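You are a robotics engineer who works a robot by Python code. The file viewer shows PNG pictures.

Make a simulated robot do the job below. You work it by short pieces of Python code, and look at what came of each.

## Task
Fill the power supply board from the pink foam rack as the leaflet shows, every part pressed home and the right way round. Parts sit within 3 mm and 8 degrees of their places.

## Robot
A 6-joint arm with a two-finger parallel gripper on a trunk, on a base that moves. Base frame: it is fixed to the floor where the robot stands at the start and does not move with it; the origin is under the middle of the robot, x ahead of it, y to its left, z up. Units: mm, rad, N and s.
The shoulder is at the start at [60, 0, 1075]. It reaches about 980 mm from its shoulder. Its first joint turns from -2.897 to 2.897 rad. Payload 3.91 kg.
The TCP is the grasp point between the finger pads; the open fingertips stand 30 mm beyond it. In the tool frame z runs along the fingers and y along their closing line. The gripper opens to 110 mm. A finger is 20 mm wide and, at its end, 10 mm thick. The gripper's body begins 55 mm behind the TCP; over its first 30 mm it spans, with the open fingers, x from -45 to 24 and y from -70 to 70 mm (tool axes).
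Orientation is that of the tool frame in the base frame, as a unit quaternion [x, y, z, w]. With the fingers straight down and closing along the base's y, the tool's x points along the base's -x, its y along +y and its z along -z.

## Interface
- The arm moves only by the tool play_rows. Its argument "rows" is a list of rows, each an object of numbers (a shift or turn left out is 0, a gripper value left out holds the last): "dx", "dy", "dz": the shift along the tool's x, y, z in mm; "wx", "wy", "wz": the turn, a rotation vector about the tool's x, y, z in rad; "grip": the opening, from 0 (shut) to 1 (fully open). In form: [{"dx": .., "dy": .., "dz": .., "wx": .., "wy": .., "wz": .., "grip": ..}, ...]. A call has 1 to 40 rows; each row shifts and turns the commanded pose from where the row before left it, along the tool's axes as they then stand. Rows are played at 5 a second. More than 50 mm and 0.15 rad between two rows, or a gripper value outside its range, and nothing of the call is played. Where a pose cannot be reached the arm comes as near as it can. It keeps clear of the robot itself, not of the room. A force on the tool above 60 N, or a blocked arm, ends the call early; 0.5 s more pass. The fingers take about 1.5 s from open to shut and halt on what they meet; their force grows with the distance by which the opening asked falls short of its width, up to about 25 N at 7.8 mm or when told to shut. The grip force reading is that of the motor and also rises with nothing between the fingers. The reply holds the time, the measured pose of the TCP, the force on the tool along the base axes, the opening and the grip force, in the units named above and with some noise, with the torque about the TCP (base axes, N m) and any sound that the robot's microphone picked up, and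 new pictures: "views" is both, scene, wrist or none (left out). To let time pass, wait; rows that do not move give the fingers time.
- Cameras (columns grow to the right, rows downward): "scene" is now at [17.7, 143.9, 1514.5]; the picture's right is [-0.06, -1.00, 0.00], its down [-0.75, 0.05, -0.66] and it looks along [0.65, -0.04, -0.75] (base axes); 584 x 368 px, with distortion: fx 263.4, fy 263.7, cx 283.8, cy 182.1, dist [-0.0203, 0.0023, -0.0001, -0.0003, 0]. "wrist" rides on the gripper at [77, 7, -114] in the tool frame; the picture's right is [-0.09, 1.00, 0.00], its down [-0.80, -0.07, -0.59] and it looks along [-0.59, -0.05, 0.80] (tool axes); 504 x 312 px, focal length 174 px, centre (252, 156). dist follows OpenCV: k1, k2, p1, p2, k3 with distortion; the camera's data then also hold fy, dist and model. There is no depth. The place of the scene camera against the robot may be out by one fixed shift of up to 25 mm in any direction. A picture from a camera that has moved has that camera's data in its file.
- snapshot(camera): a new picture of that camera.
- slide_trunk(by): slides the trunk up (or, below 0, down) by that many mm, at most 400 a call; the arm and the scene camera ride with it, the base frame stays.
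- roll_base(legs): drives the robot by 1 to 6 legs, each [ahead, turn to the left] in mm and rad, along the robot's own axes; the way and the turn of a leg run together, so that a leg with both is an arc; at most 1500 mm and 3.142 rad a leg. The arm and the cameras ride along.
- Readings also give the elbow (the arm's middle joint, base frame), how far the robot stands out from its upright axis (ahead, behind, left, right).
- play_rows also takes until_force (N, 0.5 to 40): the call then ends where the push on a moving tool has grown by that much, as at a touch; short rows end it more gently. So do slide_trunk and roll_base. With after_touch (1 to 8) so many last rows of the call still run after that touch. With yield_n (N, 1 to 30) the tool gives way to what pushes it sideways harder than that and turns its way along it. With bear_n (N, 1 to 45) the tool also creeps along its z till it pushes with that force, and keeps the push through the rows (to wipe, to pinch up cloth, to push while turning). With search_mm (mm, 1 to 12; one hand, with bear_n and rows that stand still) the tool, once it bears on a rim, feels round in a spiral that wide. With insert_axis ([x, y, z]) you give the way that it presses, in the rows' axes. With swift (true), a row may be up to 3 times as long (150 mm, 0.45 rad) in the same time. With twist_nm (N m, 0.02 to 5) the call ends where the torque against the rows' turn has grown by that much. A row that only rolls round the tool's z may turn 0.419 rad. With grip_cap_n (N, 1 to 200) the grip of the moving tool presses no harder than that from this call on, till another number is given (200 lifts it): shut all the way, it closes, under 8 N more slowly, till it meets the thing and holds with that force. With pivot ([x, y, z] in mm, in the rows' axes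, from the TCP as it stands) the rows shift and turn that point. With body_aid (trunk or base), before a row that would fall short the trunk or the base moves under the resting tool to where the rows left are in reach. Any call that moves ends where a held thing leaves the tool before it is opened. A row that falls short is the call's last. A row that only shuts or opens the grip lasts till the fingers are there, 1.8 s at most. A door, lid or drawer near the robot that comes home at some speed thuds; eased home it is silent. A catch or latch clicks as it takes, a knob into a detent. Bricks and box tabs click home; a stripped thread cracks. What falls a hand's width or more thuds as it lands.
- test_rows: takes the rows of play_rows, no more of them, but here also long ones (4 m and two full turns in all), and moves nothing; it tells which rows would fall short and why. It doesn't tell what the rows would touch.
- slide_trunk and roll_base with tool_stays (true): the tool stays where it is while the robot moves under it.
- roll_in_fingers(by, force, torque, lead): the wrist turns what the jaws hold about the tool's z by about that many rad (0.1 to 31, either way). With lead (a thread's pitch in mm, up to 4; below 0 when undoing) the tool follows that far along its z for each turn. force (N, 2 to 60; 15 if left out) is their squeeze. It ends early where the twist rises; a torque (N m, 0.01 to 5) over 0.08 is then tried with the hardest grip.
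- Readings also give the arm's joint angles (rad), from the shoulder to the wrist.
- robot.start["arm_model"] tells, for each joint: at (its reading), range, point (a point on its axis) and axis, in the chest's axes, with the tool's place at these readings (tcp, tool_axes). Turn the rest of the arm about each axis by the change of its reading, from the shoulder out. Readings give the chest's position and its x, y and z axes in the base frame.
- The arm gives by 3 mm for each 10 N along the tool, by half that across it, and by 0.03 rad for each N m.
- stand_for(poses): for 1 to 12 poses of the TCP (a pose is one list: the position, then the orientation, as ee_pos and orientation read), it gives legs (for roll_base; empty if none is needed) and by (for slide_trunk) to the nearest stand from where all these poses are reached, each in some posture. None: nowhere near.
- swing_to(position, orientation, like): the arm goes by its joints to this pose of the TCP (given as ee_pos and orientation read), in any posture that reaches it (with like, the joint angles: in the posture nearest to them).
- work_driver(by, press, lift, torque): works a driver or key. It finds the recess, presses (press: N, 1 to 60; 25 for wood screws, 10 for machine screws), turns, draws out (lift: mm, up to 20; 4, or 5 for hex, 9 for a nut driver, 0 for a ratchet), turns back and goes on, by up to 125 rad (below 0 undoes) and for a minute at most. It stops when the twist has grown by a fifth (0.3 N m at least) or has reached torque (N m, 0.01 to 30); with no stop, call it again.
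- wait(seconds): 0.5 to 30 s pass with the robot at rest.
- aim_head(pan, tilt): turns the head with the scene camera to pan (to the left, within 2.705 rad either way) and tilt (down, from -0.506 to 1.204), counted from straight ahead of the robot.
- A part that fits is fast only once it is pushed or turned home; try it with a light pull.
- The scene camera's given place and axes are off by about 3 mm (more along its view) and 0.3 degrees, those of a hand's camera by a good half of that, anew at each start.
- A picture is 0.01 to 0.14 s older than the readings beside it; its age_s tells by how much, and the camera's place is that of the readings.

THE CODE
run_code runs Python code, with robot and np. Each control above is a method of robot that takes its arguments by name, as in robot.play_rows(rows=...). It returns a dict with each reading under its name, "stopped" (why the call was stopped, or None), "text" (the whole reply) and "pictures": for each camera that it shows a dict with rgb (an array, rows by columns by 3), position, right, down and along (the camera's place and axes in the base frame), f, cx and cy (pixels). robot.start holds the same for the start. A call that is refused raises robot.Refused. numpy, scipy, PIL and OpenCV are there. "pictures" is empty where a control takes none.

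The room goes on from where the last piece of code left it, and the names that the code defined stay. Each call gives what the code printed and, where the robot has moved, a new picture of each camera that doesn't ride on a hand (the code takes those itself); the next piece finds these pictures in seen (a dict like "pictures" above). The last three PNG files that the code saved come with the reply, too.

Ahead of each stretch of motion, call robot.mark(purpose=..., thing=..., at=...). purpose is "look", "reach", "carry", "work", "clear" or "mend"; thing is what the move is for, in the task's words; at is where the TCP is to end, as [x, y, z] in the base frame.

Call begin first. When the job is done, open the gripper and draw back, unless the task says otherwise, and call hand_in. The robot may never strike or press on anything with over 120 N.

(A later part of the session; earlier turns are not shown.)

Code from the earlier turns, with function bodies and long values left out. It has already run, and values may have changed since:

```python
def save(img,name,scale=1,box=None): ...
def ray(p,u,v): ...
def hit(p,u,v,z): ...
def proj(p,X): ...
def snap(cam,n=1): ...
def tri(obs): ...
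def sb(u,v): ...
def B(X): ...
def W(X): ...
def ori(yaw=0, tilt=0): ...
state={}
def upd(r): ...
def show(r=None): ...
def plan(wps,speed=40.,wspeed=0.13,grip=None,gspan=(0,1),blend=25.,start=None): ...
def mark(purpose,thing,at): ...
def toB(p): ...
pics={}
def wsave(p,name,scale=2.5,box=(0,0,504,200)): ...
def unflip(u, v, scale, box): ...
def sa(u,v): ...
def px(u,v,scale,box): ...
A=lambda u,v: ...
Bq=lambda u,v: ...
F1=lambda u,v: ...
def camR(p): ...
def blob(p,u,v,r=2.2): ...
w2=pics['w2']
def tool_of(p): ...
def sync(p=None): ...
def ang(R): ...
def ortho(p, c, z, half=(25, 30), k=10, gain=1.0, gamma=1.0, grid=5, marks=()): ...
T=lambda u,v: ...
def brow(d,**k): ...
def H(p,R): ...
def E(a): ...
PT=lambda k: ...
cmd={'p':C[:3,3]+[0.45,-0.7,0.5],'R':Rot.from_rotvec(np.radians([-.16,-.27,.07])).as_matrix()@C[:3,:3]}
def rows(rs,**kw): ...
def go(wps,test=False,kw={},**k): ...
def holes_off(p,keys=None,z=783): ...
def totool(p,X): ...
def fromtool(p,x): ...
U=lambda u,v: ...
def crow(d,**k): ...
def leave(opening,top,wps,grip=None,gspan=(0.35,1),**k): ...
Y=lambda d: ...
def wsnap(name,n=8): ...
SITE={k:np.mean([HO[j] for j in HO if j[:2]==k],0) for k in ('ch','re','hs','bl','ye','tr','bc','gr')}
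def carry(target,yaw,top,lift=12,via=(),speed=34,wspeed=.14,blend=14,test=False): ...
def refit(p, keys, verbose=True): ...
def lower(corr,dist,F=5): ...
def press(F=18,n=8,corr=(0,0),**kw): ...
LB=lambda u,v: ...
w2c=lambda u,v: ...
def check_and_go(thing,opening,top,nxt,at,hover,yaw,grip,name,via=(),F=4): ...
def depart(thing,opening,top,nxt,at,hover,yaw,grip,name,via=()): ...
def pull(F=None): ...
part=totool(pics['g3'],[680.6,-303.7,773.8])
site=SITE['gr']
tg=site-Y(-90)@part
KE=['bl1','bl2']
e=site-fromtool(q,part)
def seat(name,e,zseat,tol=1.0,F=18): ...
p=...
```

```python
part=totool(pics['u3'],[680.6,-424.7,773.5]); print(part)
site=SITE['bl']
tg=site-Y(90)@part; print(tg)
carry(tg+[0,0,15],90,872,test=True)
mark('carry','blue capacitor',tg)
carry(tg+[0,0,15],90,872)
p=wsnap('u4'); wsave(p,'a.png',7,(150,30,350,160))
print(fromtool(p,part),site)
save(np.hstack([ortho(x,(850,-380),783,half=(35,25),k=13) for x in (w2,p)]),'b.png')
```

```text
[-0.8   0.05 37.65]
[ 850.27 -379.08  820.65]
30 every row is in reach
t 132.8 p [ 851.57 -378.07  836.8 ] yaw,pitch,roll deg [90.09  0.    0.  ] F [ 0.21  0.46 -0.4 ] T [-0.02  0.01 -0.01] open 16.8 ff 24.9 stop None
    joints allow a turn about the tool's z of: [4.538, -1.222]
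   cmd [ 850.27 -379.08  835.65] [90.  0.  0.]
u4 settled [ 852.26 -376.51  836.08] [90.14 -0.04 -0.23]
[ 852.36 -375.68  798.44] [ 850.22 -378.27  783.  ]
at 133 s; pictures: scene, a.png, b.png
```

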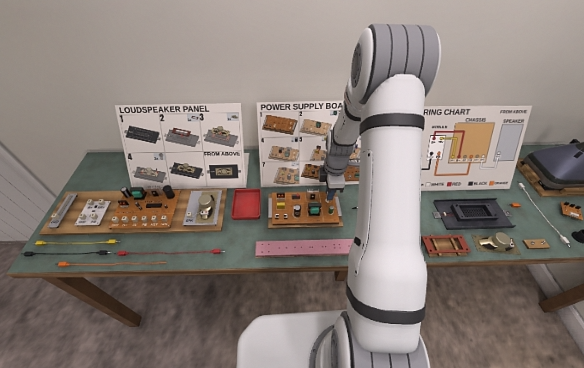

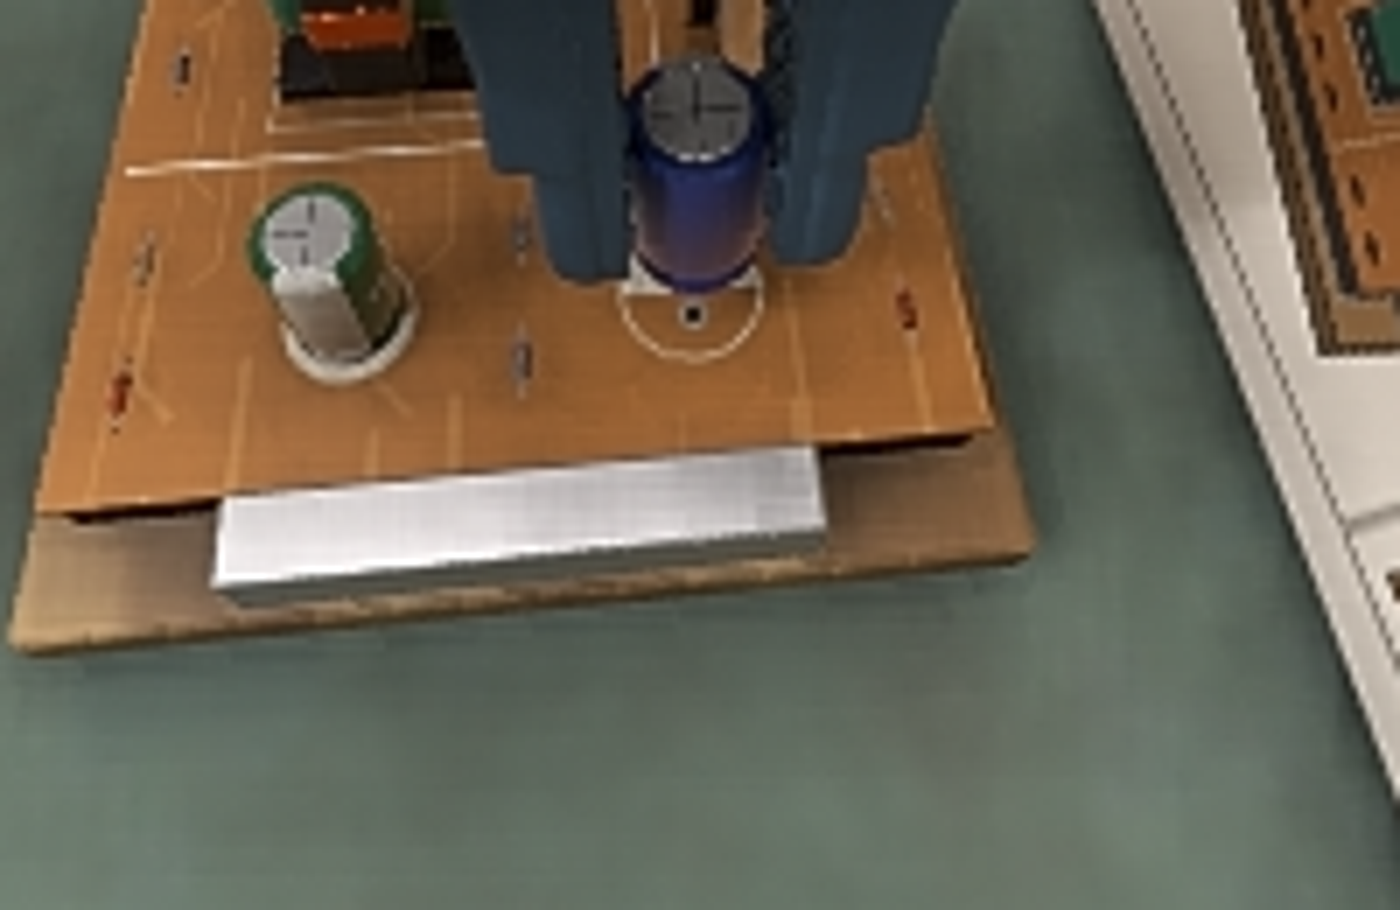

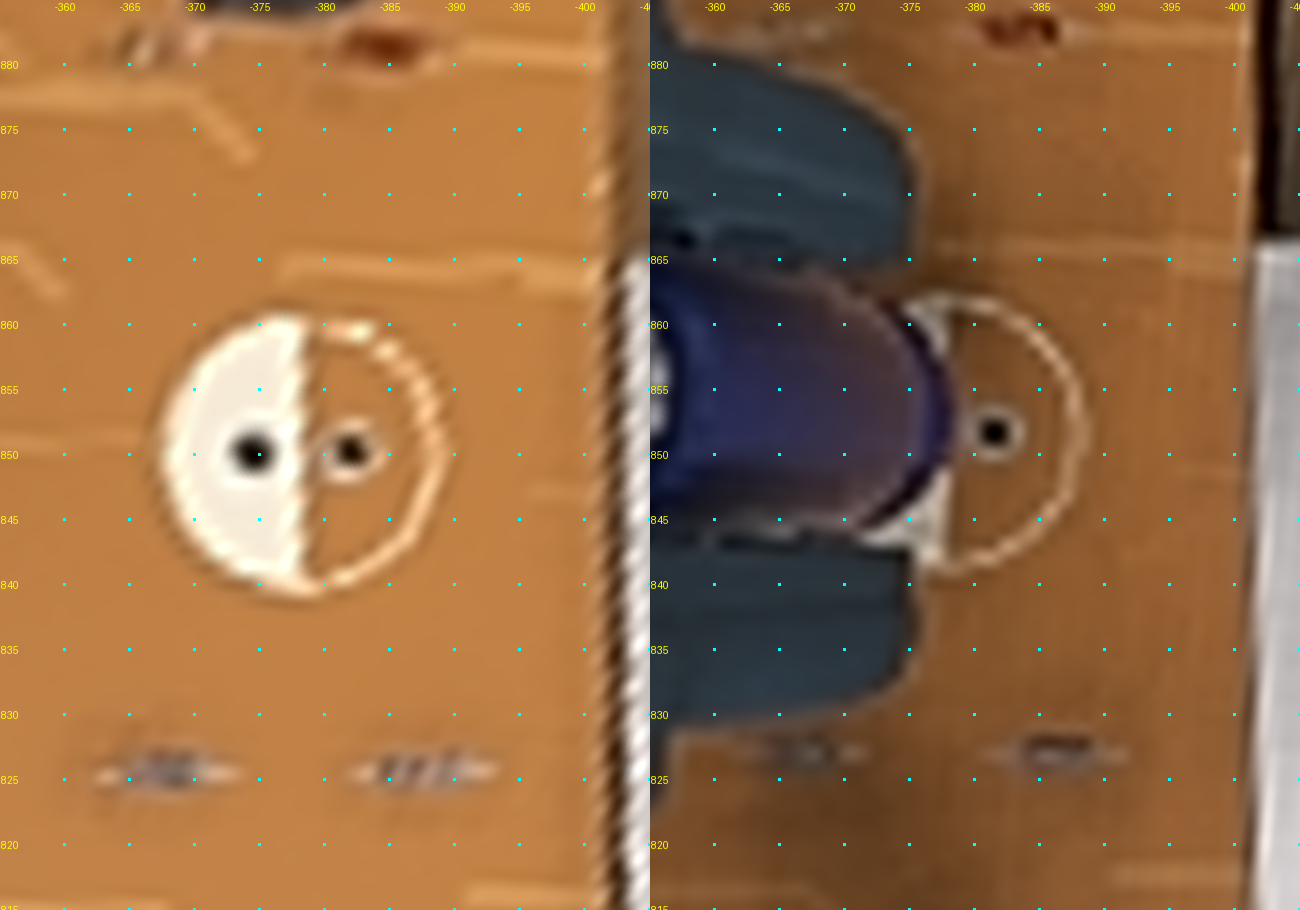

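```python
mark('work','blue capacitor',tg)
r=lower([-.6,-1.7],17)
print('height',r['ee_pos'][2]-820.6)
p=wsnap('u5'); wsave(p,'a.png',7,(150,30,350,160))
print(fromtool(p,part),site)
save(np.hstack([ortho(x,(850,-380),783,half=(35,25),k=13) for x in (w2,p)]),'b.png')
```

```text
t 134.9 p [ 853.41 -382.01  826.2 ] yaw,pitch,roll deg [89.93  0.02 -0.16] F [ 0.35 -0.7   1.9 ] T [-0.01 -0.02  0.  ] open 16.8 ff 24.8 stop stopped in row 8: the force on the tool changed by as much as was asked; the commanded pose now lies on the row's line, as far along as the tool got
    joints allow a turn about the tool's z of: [4.538, -1.222]
    stopped in row 8: the force on the tool changed by as much as was asked; the commanded pose now lies on the row's line, as far along as the tool got
   cmd [ 849.67 -380.78  818.65] [90.  0.  0.]
height 5.600000000000023
u5 settled [ 851.22 -380.87  826.63] [90.2   0.   -0.27]
[ 851.35 -380.07  788.98] [ 850.22 -378.27  783.  ]
at 135 s; pictures: scene, a.png, b.png
```

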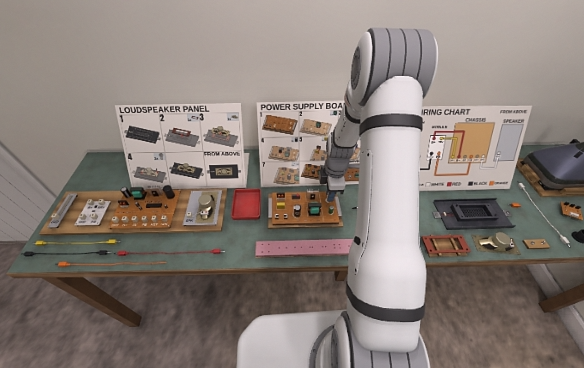

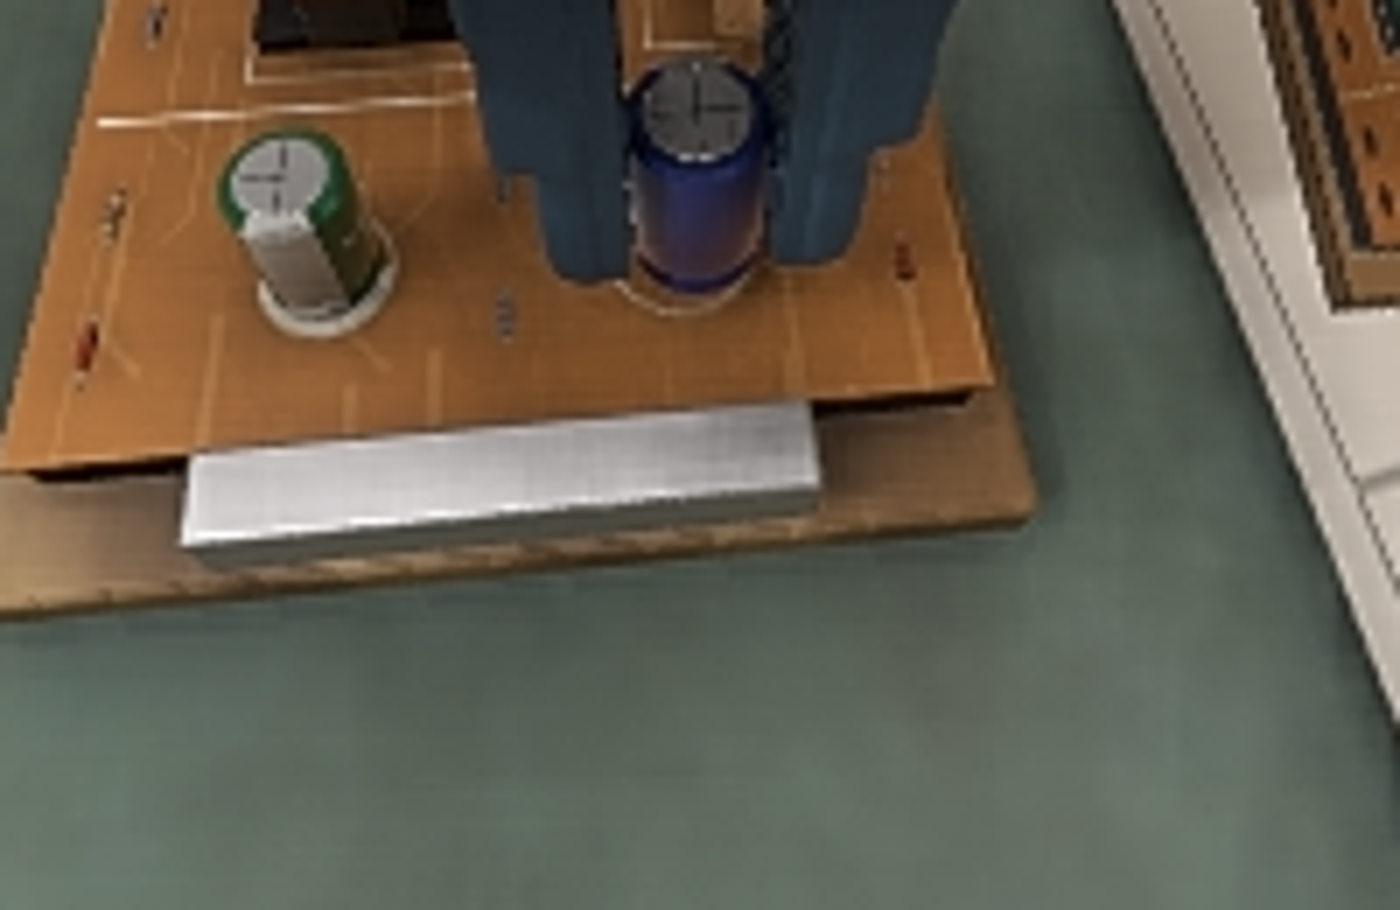

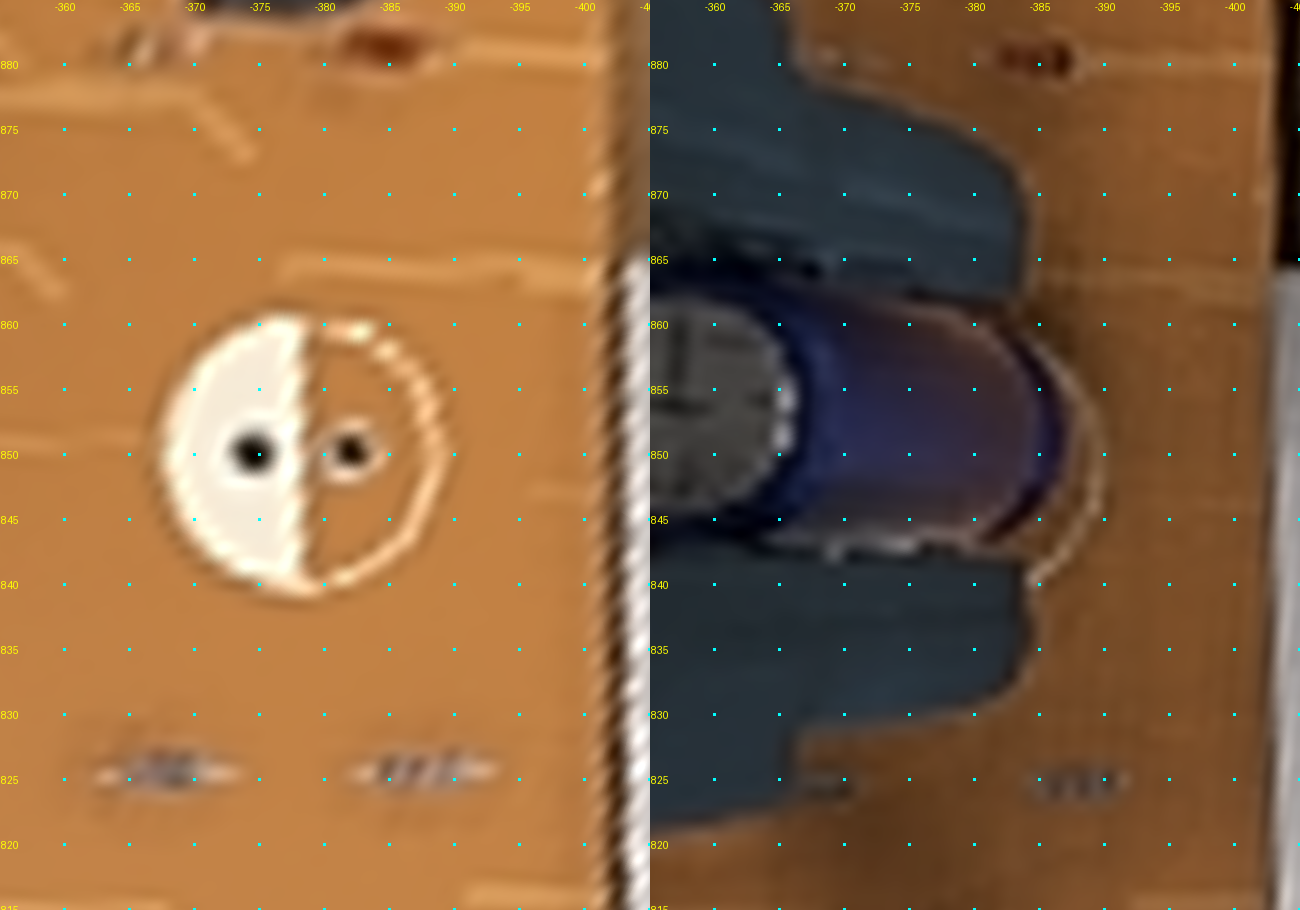

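```python
cmd['p'][2]=826.2
r=rows([crow([-.9,.4,1.2]),crow([-.9,.4,0]),dict(dz=0.)])
p=wsnap('u5b'); wsave(p,'a.png',7,(150,30,350,160))
print(fromtool(p,part),site)
save(np.hstack([ortho(x,(850,-380),783,half=(35,25),k=13) for x in (w2,p)]),'b.png')
```

```text
t 135.5 p [ 850.18 -379.18  827.2 ] yaw,pitch,roll deg [89.93  0.02 -0.16] F [ 1.75 -0.42  0.4 ] T [ 0.02 -0.1   0.01] open 16.8 ff 25.2 stop None
    joints allow a turn about the tool's z of: [4.538, -1.222]
   cmd [ 847.87 -379.98  827.4 ] [90.  0.  0.]
u5b settled [ 850.94 -379.32  826.98] [90.04  0.04 -0.23]
[ 851.05 -378.54  789.33] [ 850.22 -378.27  783.  ]
at 136 s; pictures: scene, a.png, b.png
```

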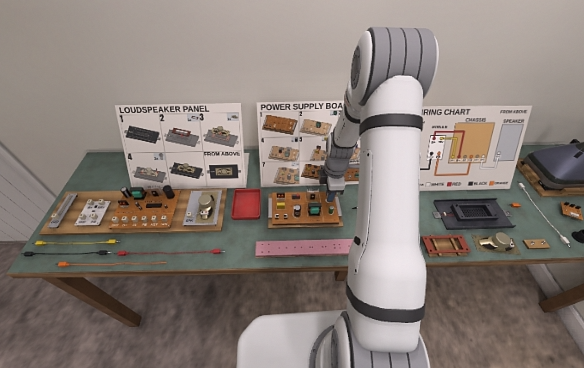

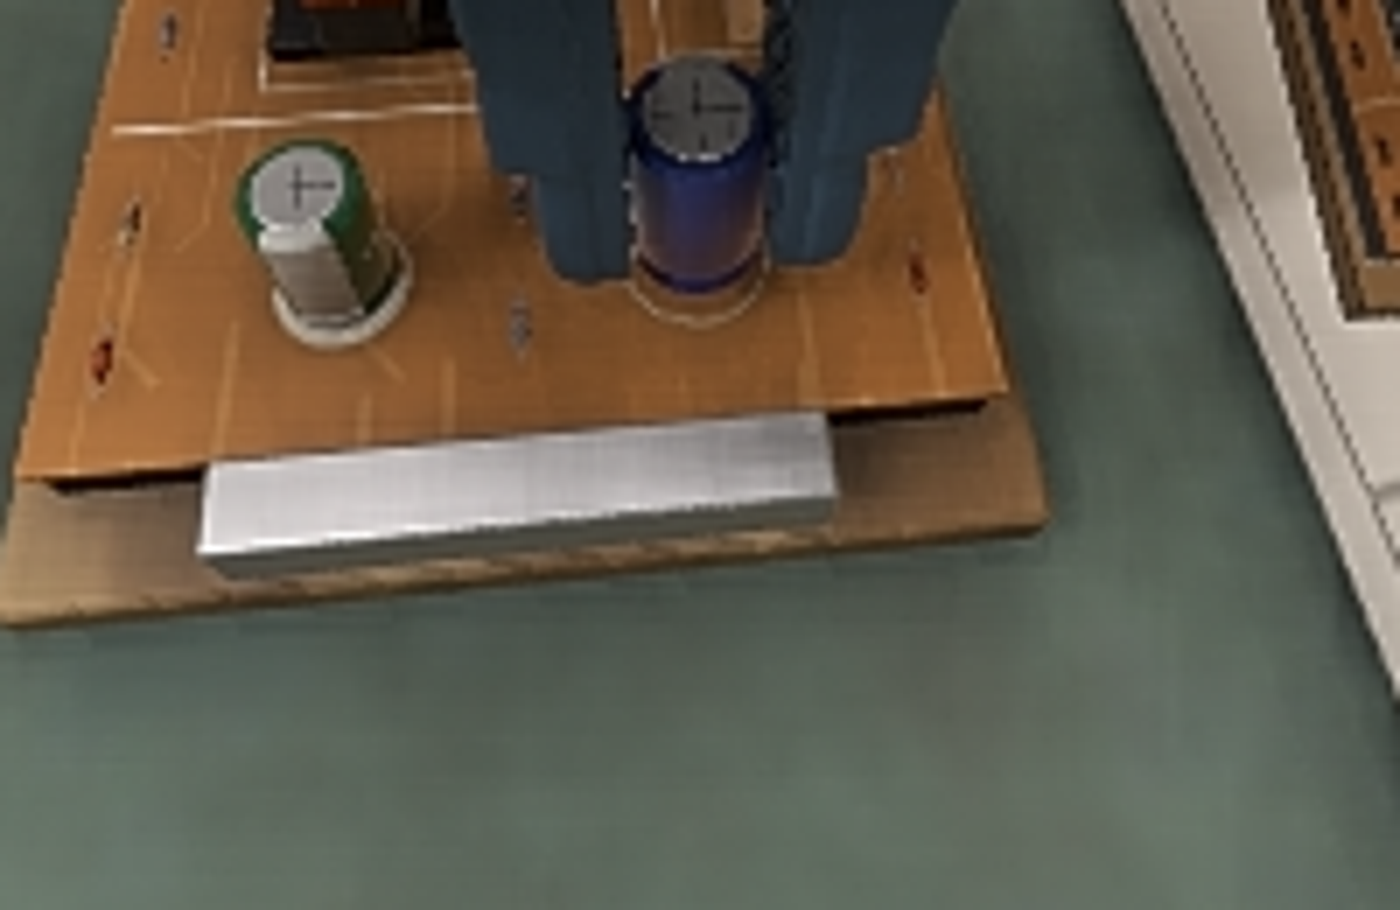

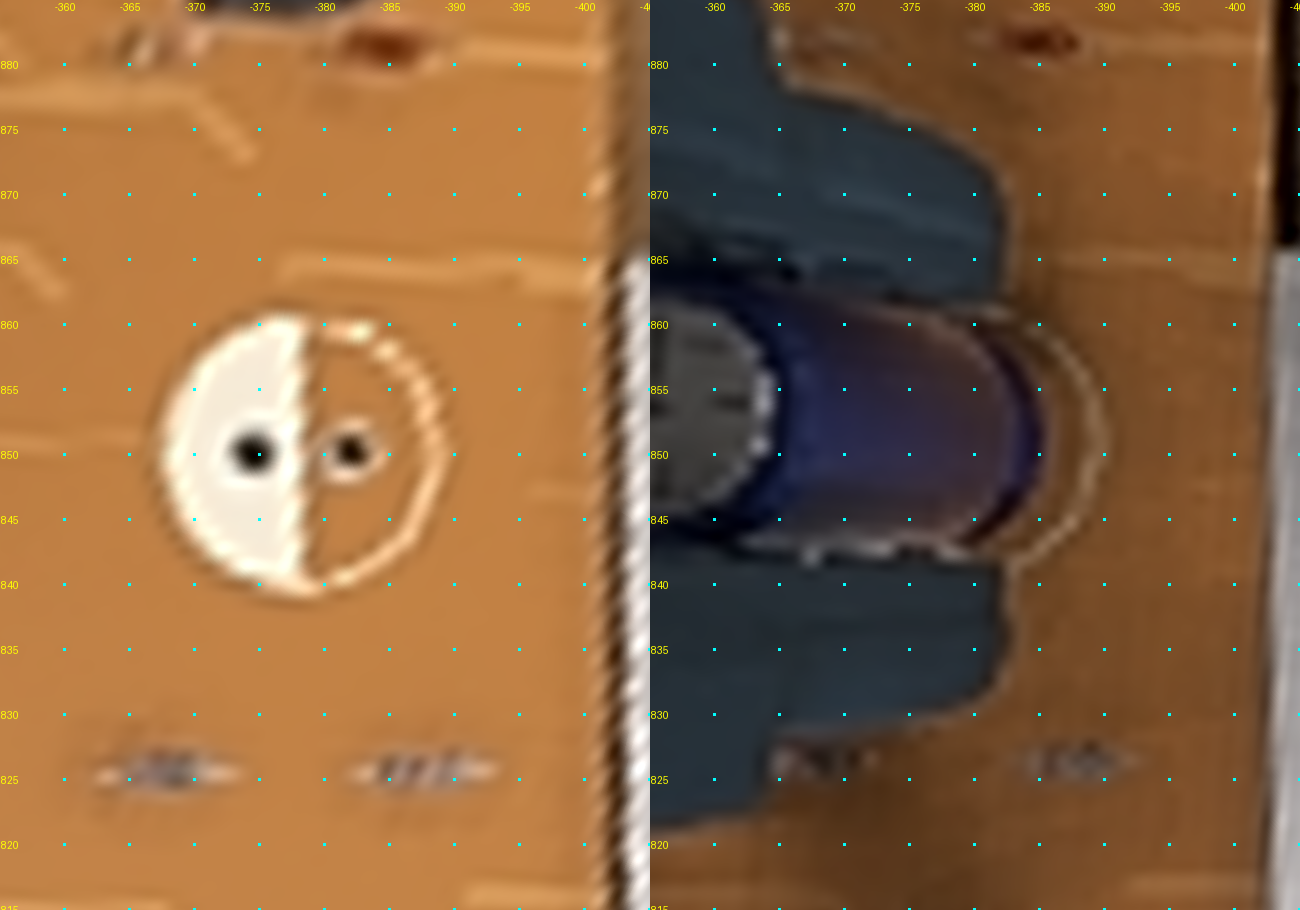

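```python
r=rows([crow([0,-.3,-.8])]+[crow([0,0,-1.2])]*6,until_force=6)
h=r['ee_pos'][2]-820.6;print('height',h)
if r['stopped']: cmd['p'][2]=r['ee_pos'][2]+.5
if h<4.6:
    press(18)
p=wsnap('u6'); wsave(p,'a.png',7,(150,30,350,160))
print(fromtool(p,part),site)
save(np.hstack([ortho(x,(850,-380),783,half=(35,25),k=13) for x in (w2,p)]),'b.png')
```

```text
t 136.8 p [ 851.45 -380.31  826.5 ] yaw,pitch,roll deg [89.93  0.02 -0.16] F [2.25 0.39 1.4 ] T [ 0.03 -0.11  0.02] open 16.8 ff 25.0 stop stopped in row 4: the force on the tool changed by as much as was asked; the commanded pose now lies on the row's line, as far along as the tool got
    joints allow a turn about the tool's z of: [4.538, -1.222]
    stopped in row 4: the force on the tool changed by as much as was asked; the commanded pose now lies on the row's line, as far along as the tool got
   cmd [ 847.87 -380.28  819.4 ] [90.  0.  0.]
height 5.899999999999977
u6 settled [ 851.31 -378.34  827.17] [90.06 -0.03 -0.23]
[ 851.41 -377.52  789.53] [ 850.22 -378.27  783.  ]
at 137 s; pictures: scene, a.png, b.png
```

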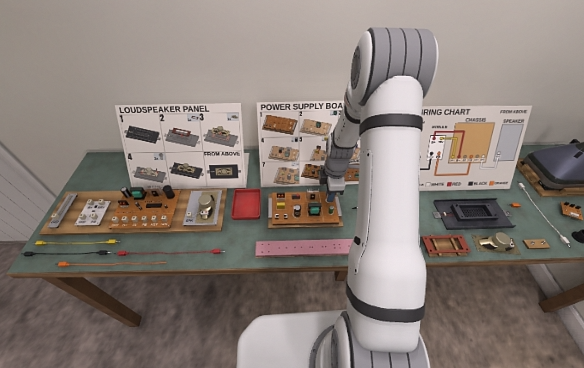

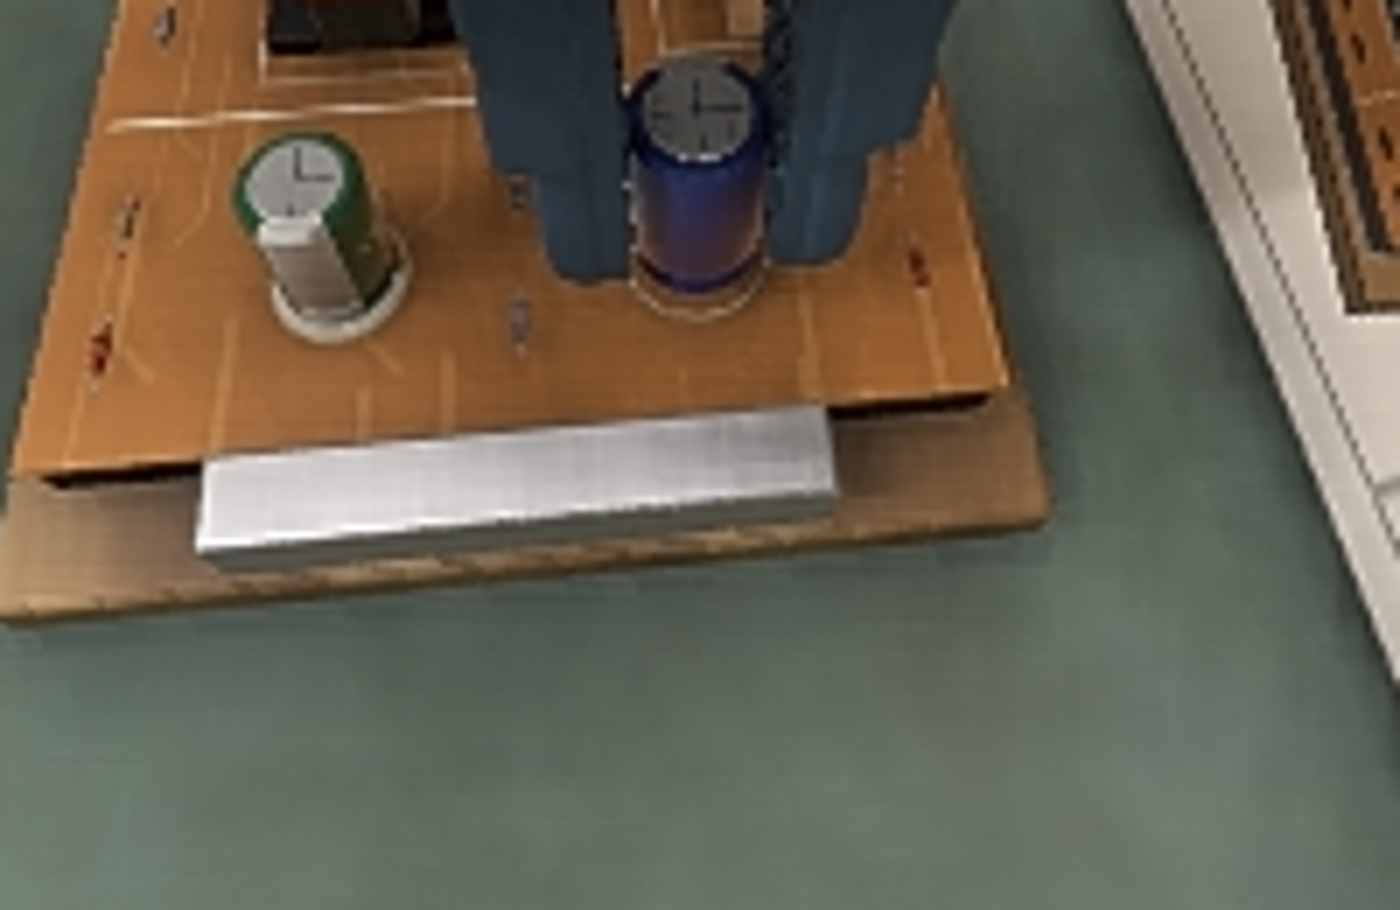

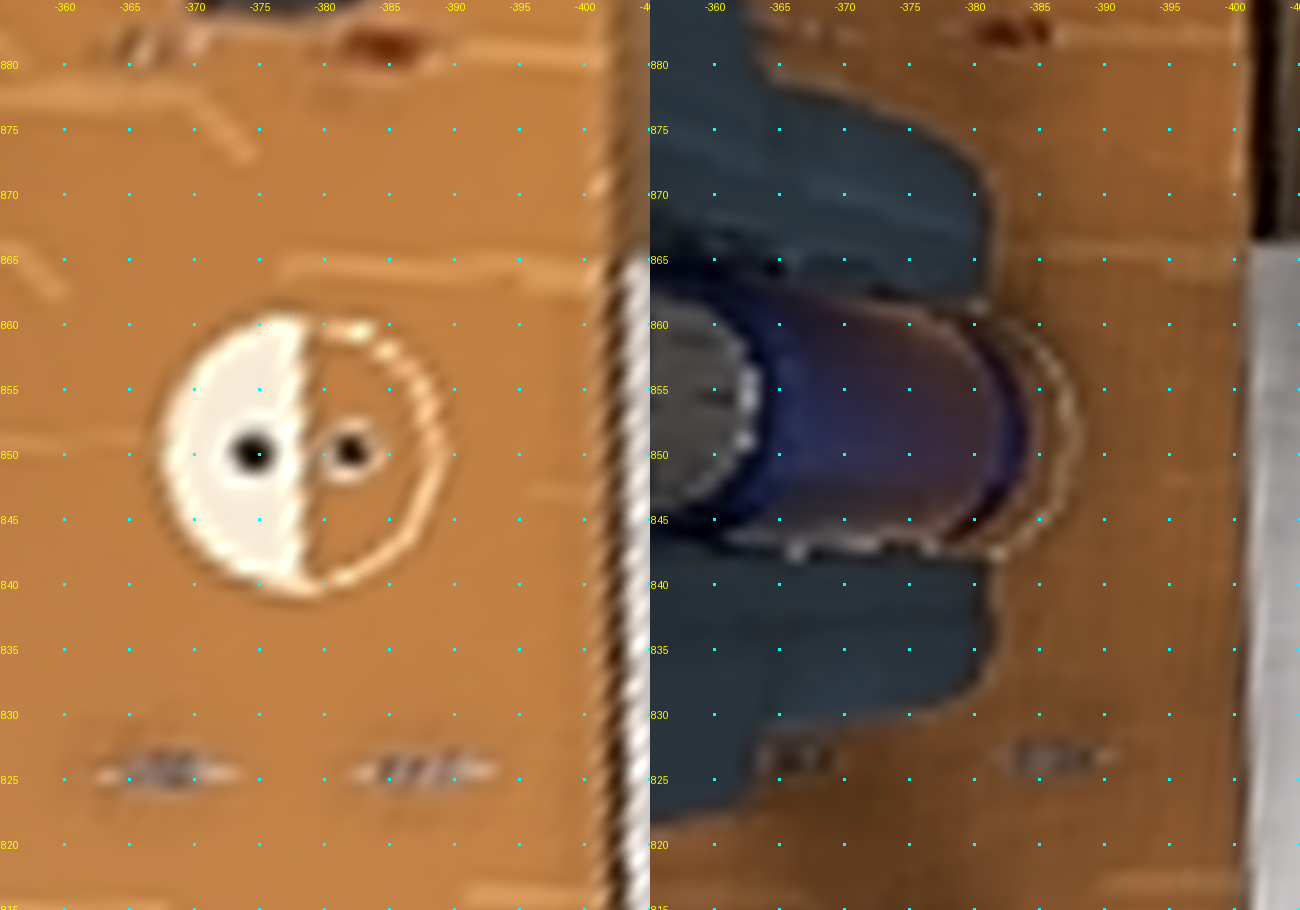

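```python
press(17,corr=(0.7,0),n=9)
p=wsnap('u7'); wsave(p,'a.png',7,(150,30,350,160))
print(fromtool(p,part),site)
save(np.hstack([ortho(x,(850,-380),783,half=(35,25),k=13) for x in (w2,p)]),'b.png')
```

```text
t 138.9 p [ 850.84 -379.85  819.9 ] yaw,pitch,roll deg [90.02 -0.21 -0.27] F [ 1.6   5.38 17.4 ] T [ 0.18 -0.05 -0.01] open 16.8 ff 24.6 stop None
    mean force: [0.57, 5.16, 12.59]
    joints allow a turn about the tool's z of: [4.538, -1.222]
    heard: snap
   cmd [ 848.57 -380.28  827.  ] [90.  0.  0.]
u7 settled [ 849.24 -378.52  820.03] [90.04 -0.29 -0.35]
[ 849.42 -377.53  782.39] [ 850.22 -378.27  783.  ]
at 139 s; pictures: scene, a.png, b.png
```

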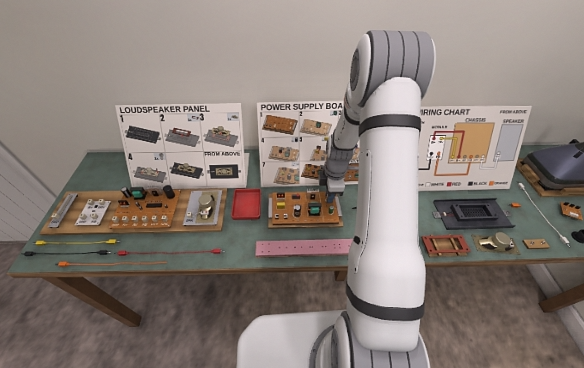

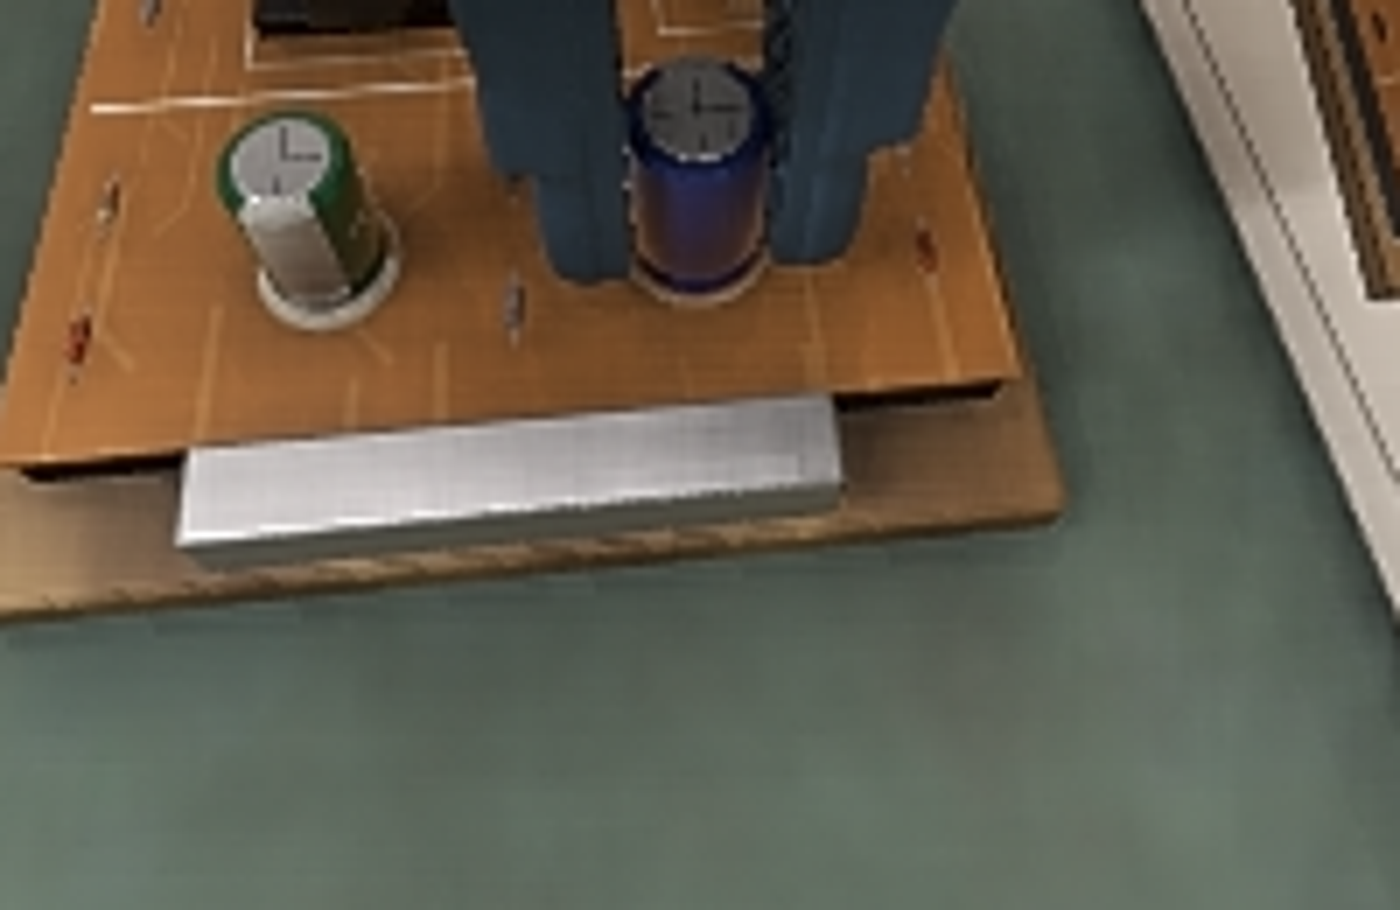

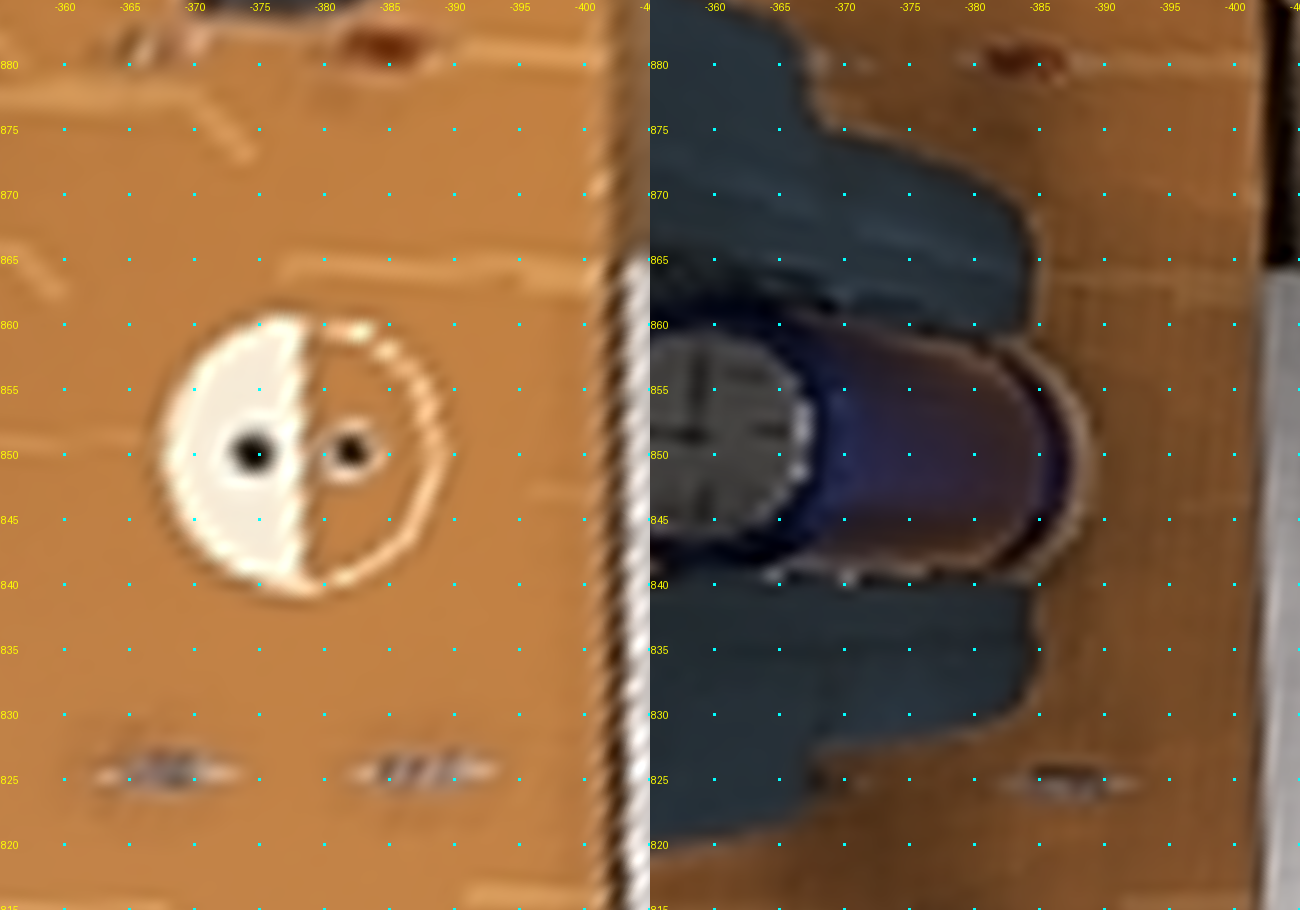

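```python
K6=['ch1','ch2','ch3','ch4','ye1','ye2']
B6=refit(pics['b6'],K6);Y6=refit(pics['y6'],['ch1','ch2','ch3','ch4']);R6=refit(pics['r6'],K6+['bc1','bc2'])
save(np.vstack([ortho(x,(784,-213),793,half=(11,32),k=16,gamma=.8) for x in (B6,Y6,R6,w2)]),'a.png')
save(np.vstack([ortho(pics[k],(681,-530),790,half=(12,32),k=16,gamma=.8) for k in ('h1','h2','w1','w0')]),'b.png')
save(pics['h3']['rgb'][::-1,::-1].copy(),'c.png',6,(150,100,350,220))
```

```text
refit [ 1.4   0.01  0.01 -0.   -0.01 -0.17] res {'ch1': 0.15, 'ch2': 0.12, 'ch3': 0.13, 'ch4': 0.13, 'ye1': 0.2, 'ye2': 0.03}
refit [-1.32 -0.3  -0.2  -0.    0.03 -0.  ] res {'ch1': 0.13, 'ch2': 0.21, 'ch3': 0.13, 'ch4': 0.17}
refit [-0.52  0.27  0.57 -0.    0.03 -0.05] res {'ch1': 0.09, 'ch2': 0.1, 'ch3': 0.25, 'ch4': 0.1, 'ye1': 0.3, 'ye2': 0.1, 'bc1': 0.11, 'bc2': 0.06}
at 139 s; pictures: a.png, b.png, c.png
```

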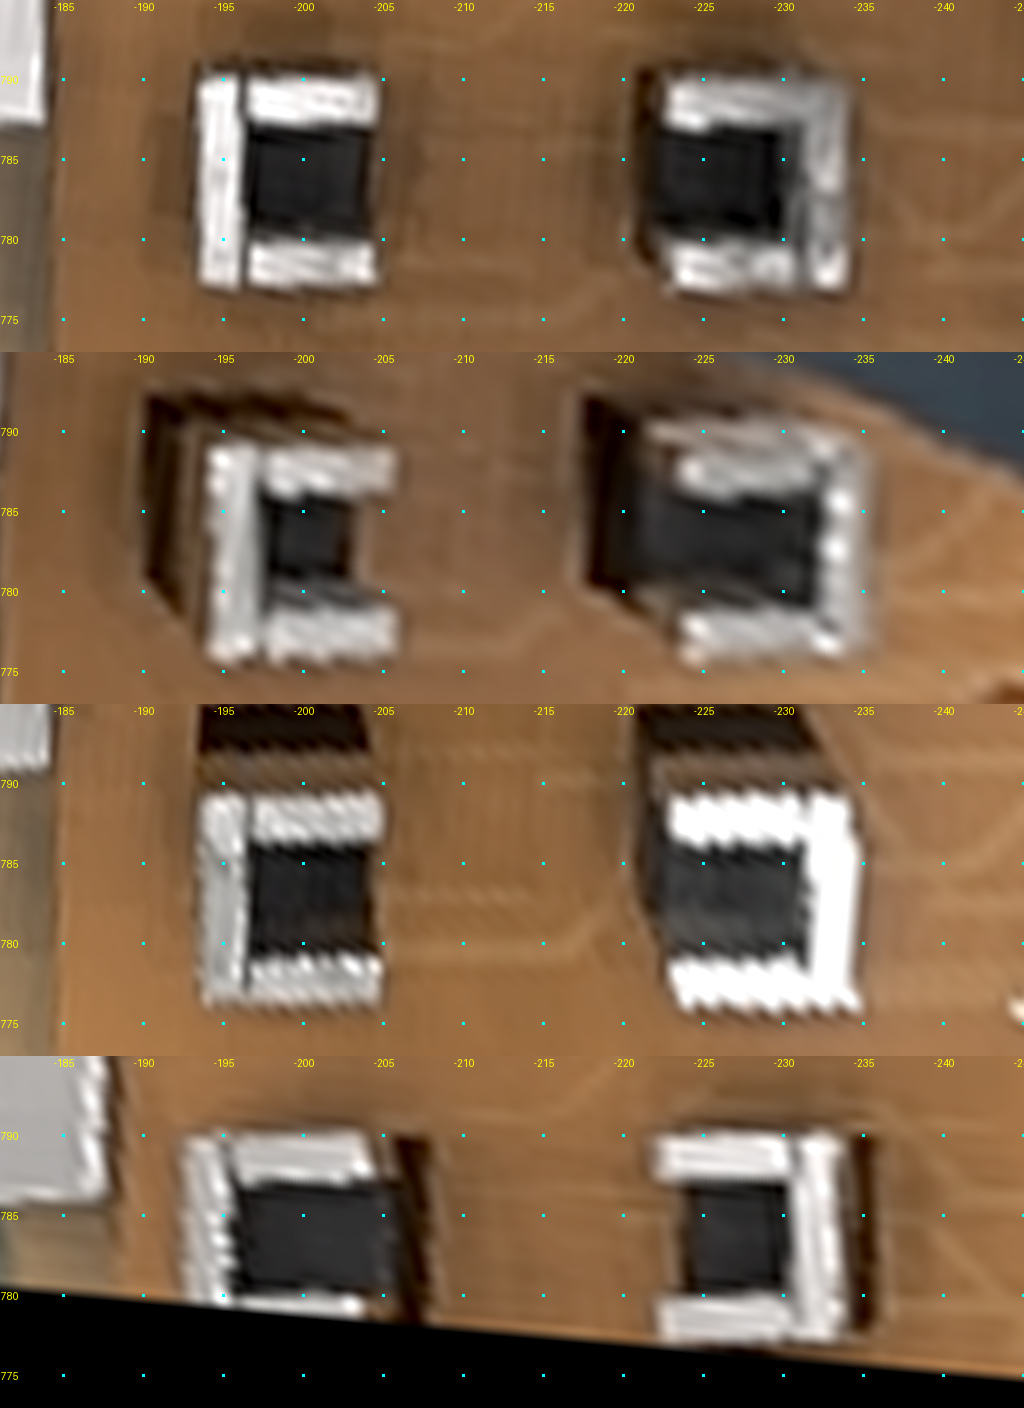

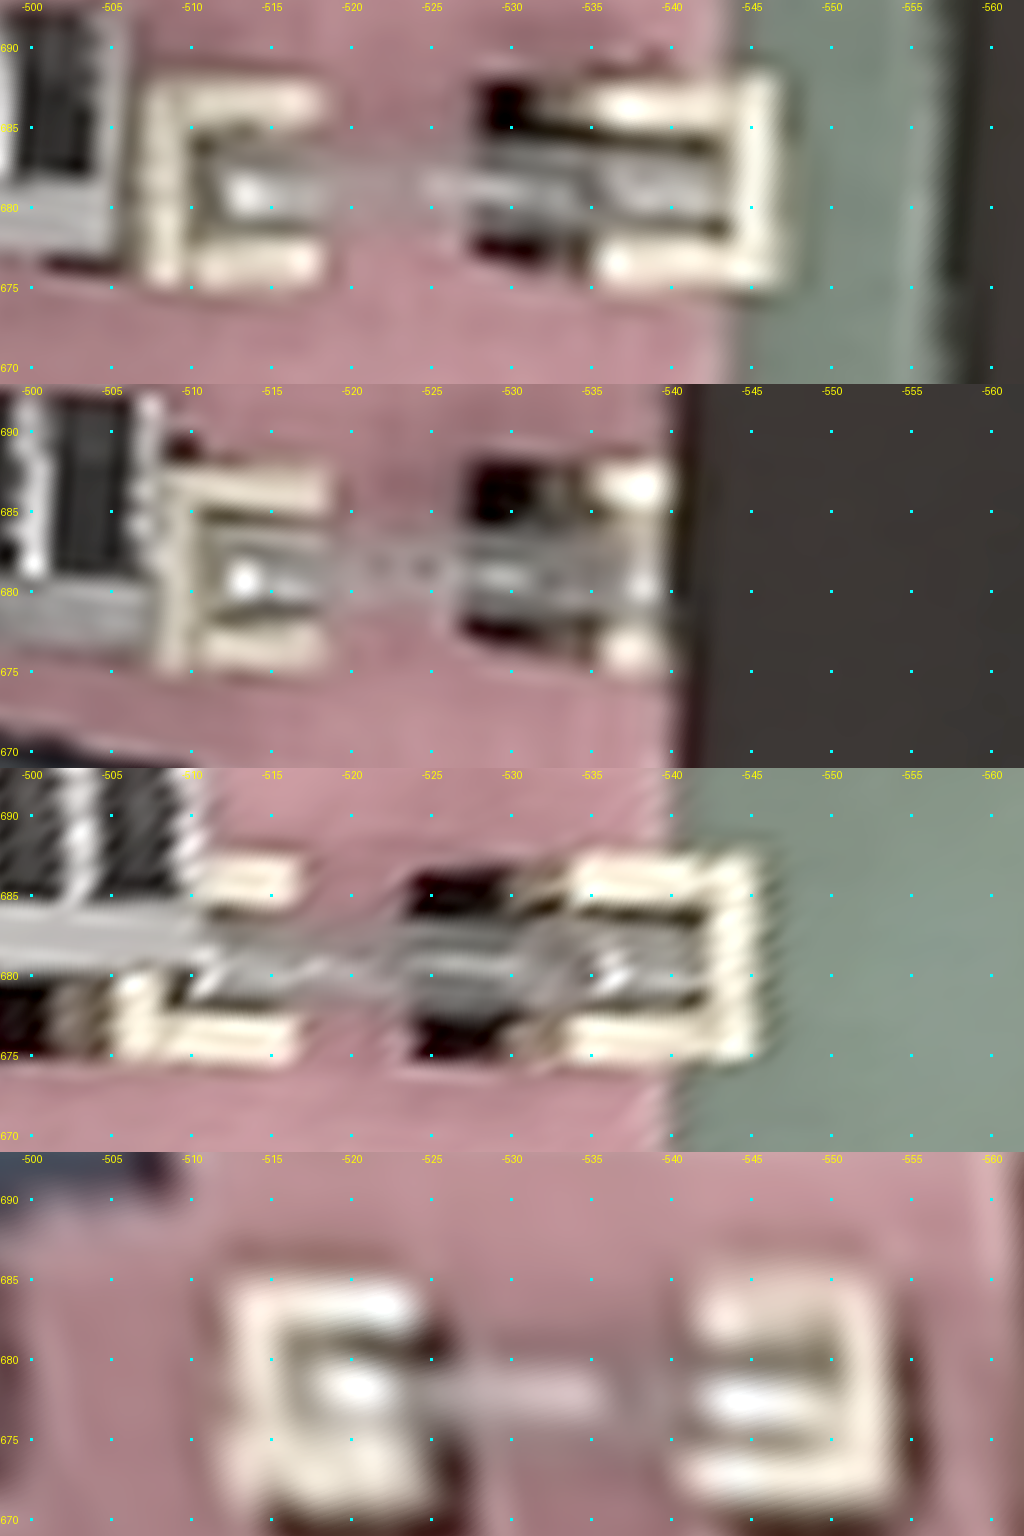

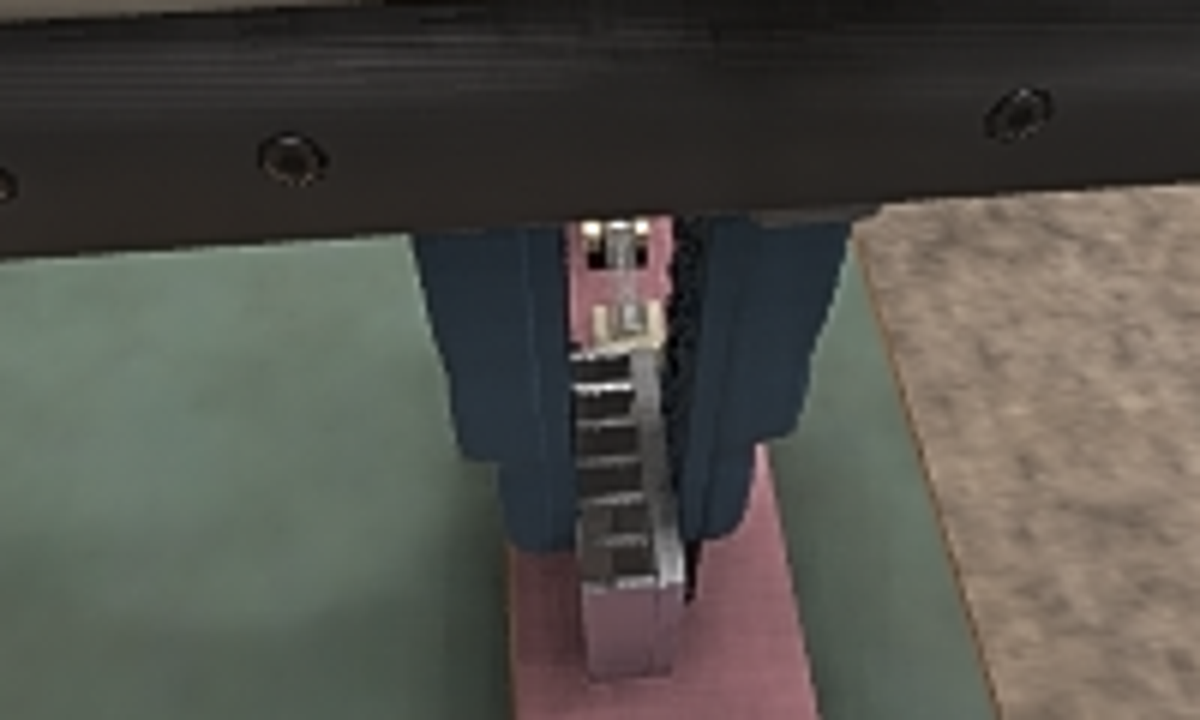

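```python
RF=ori(np.radians(90),np.radians(-35)); KC=np.array([-10.,0,30])
def tcp_for(corner,R=RF): return np.array(corner,float)-R@KC
grasp=tcp_for([681,-531+2.4,778]); print(grasp, RF@KC)
z_=state['r']['ee_pos'][2]
d=8.8
r=rows([crow([0,.4,d*.45]),crow([0,.3,d*.35]),crow([0,0,d*.2]),dict(dz=0.),dict(dz=0.)])
if r['mean force'][2]<-1 and r['ee_pos'][2]<z_+1.3:
    cmd['p'][2]=r['ee_pos'][2]-r['mean force'][2]/2.6
    p_=cmd['p'].copy()
    wp=[([p_[0],p_[1],866],cmd['R']),(grasp+[0,0,45],RF),(grasp+[0,0,20],RF)]
    go(wp,test=True)
    mark('clear','blue capacitor',[p_[0],p_[1],866])
    rows([dict(grip=27/110)])
    mark('reach','fuse',grasp)
    go(wp,grip=15/110,gspan=(.35,1),blend=12,speed=36,wspeed=.12)
    p=wsnap('f1'); wsave(p,'a.png',7,(150,60,350,190))
    save(ortho(p,(681,-531),784.5,half=(18,35),k=16),'b.png')
    print('corner',fromtool(p,KC))
```

```text
[ 681.   -519.58  808.31] [ -0.    -9.02 -30.31]
t 140.0 p [ 850.77 -379.73  819.9 ] yaw,pitch,roll deg [90.18 -0.05 -0.25] F [ 6.47  3.39 -3.8 ] T [ 0.09 -0.22  0.01] open 16.8 ff 25.1 stop None
    mean force: [5.31, 4.15, -4.52]
    joints allow a turn about the tool's z of: [4.538, -1.222]
   cmd [ 848.57 -379.58  821.88] [90.  0.  0.]
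10 every row is in reach
t 141.6 p [ 850.67 -379.71  820.3 ] yaw,pitch,roll deg [89.86 -0.03 -0.41] F [ 0.1  -0.44  0.1 ] T [-0.01 -0.02 -0.02] open 26.6 ff 0.1 stop None
    mean force: [0.14, 0.36, 0.21]
    joints allow a turn about the tool's z of: [4.538, -1.222]
   cmd [ 848.57 -379.58  821.64] [90.  0.  0.]
t 144.2 p [ 684.2  -520.11  826.7 ] yaw,pitch,roll deg [90.07 35.3   0.22] F [ 0.78 -0.19 -0.5 ] T [ 0.04  0.   -0.06] open 14.8 ff 0.0 stop None
    joints allow a turn about the tool's z of: [2.967, -2.793]
   cmd [ 681.   -519.58  828.31] [90. 35. -0.]
f1 settled [ 684.2  -518.24  826.47] [90.09 35.1   0.17]
corner [ 684.13 -527.3   796.17]
at 144 s; pictures: scene, a.png, b.png
```

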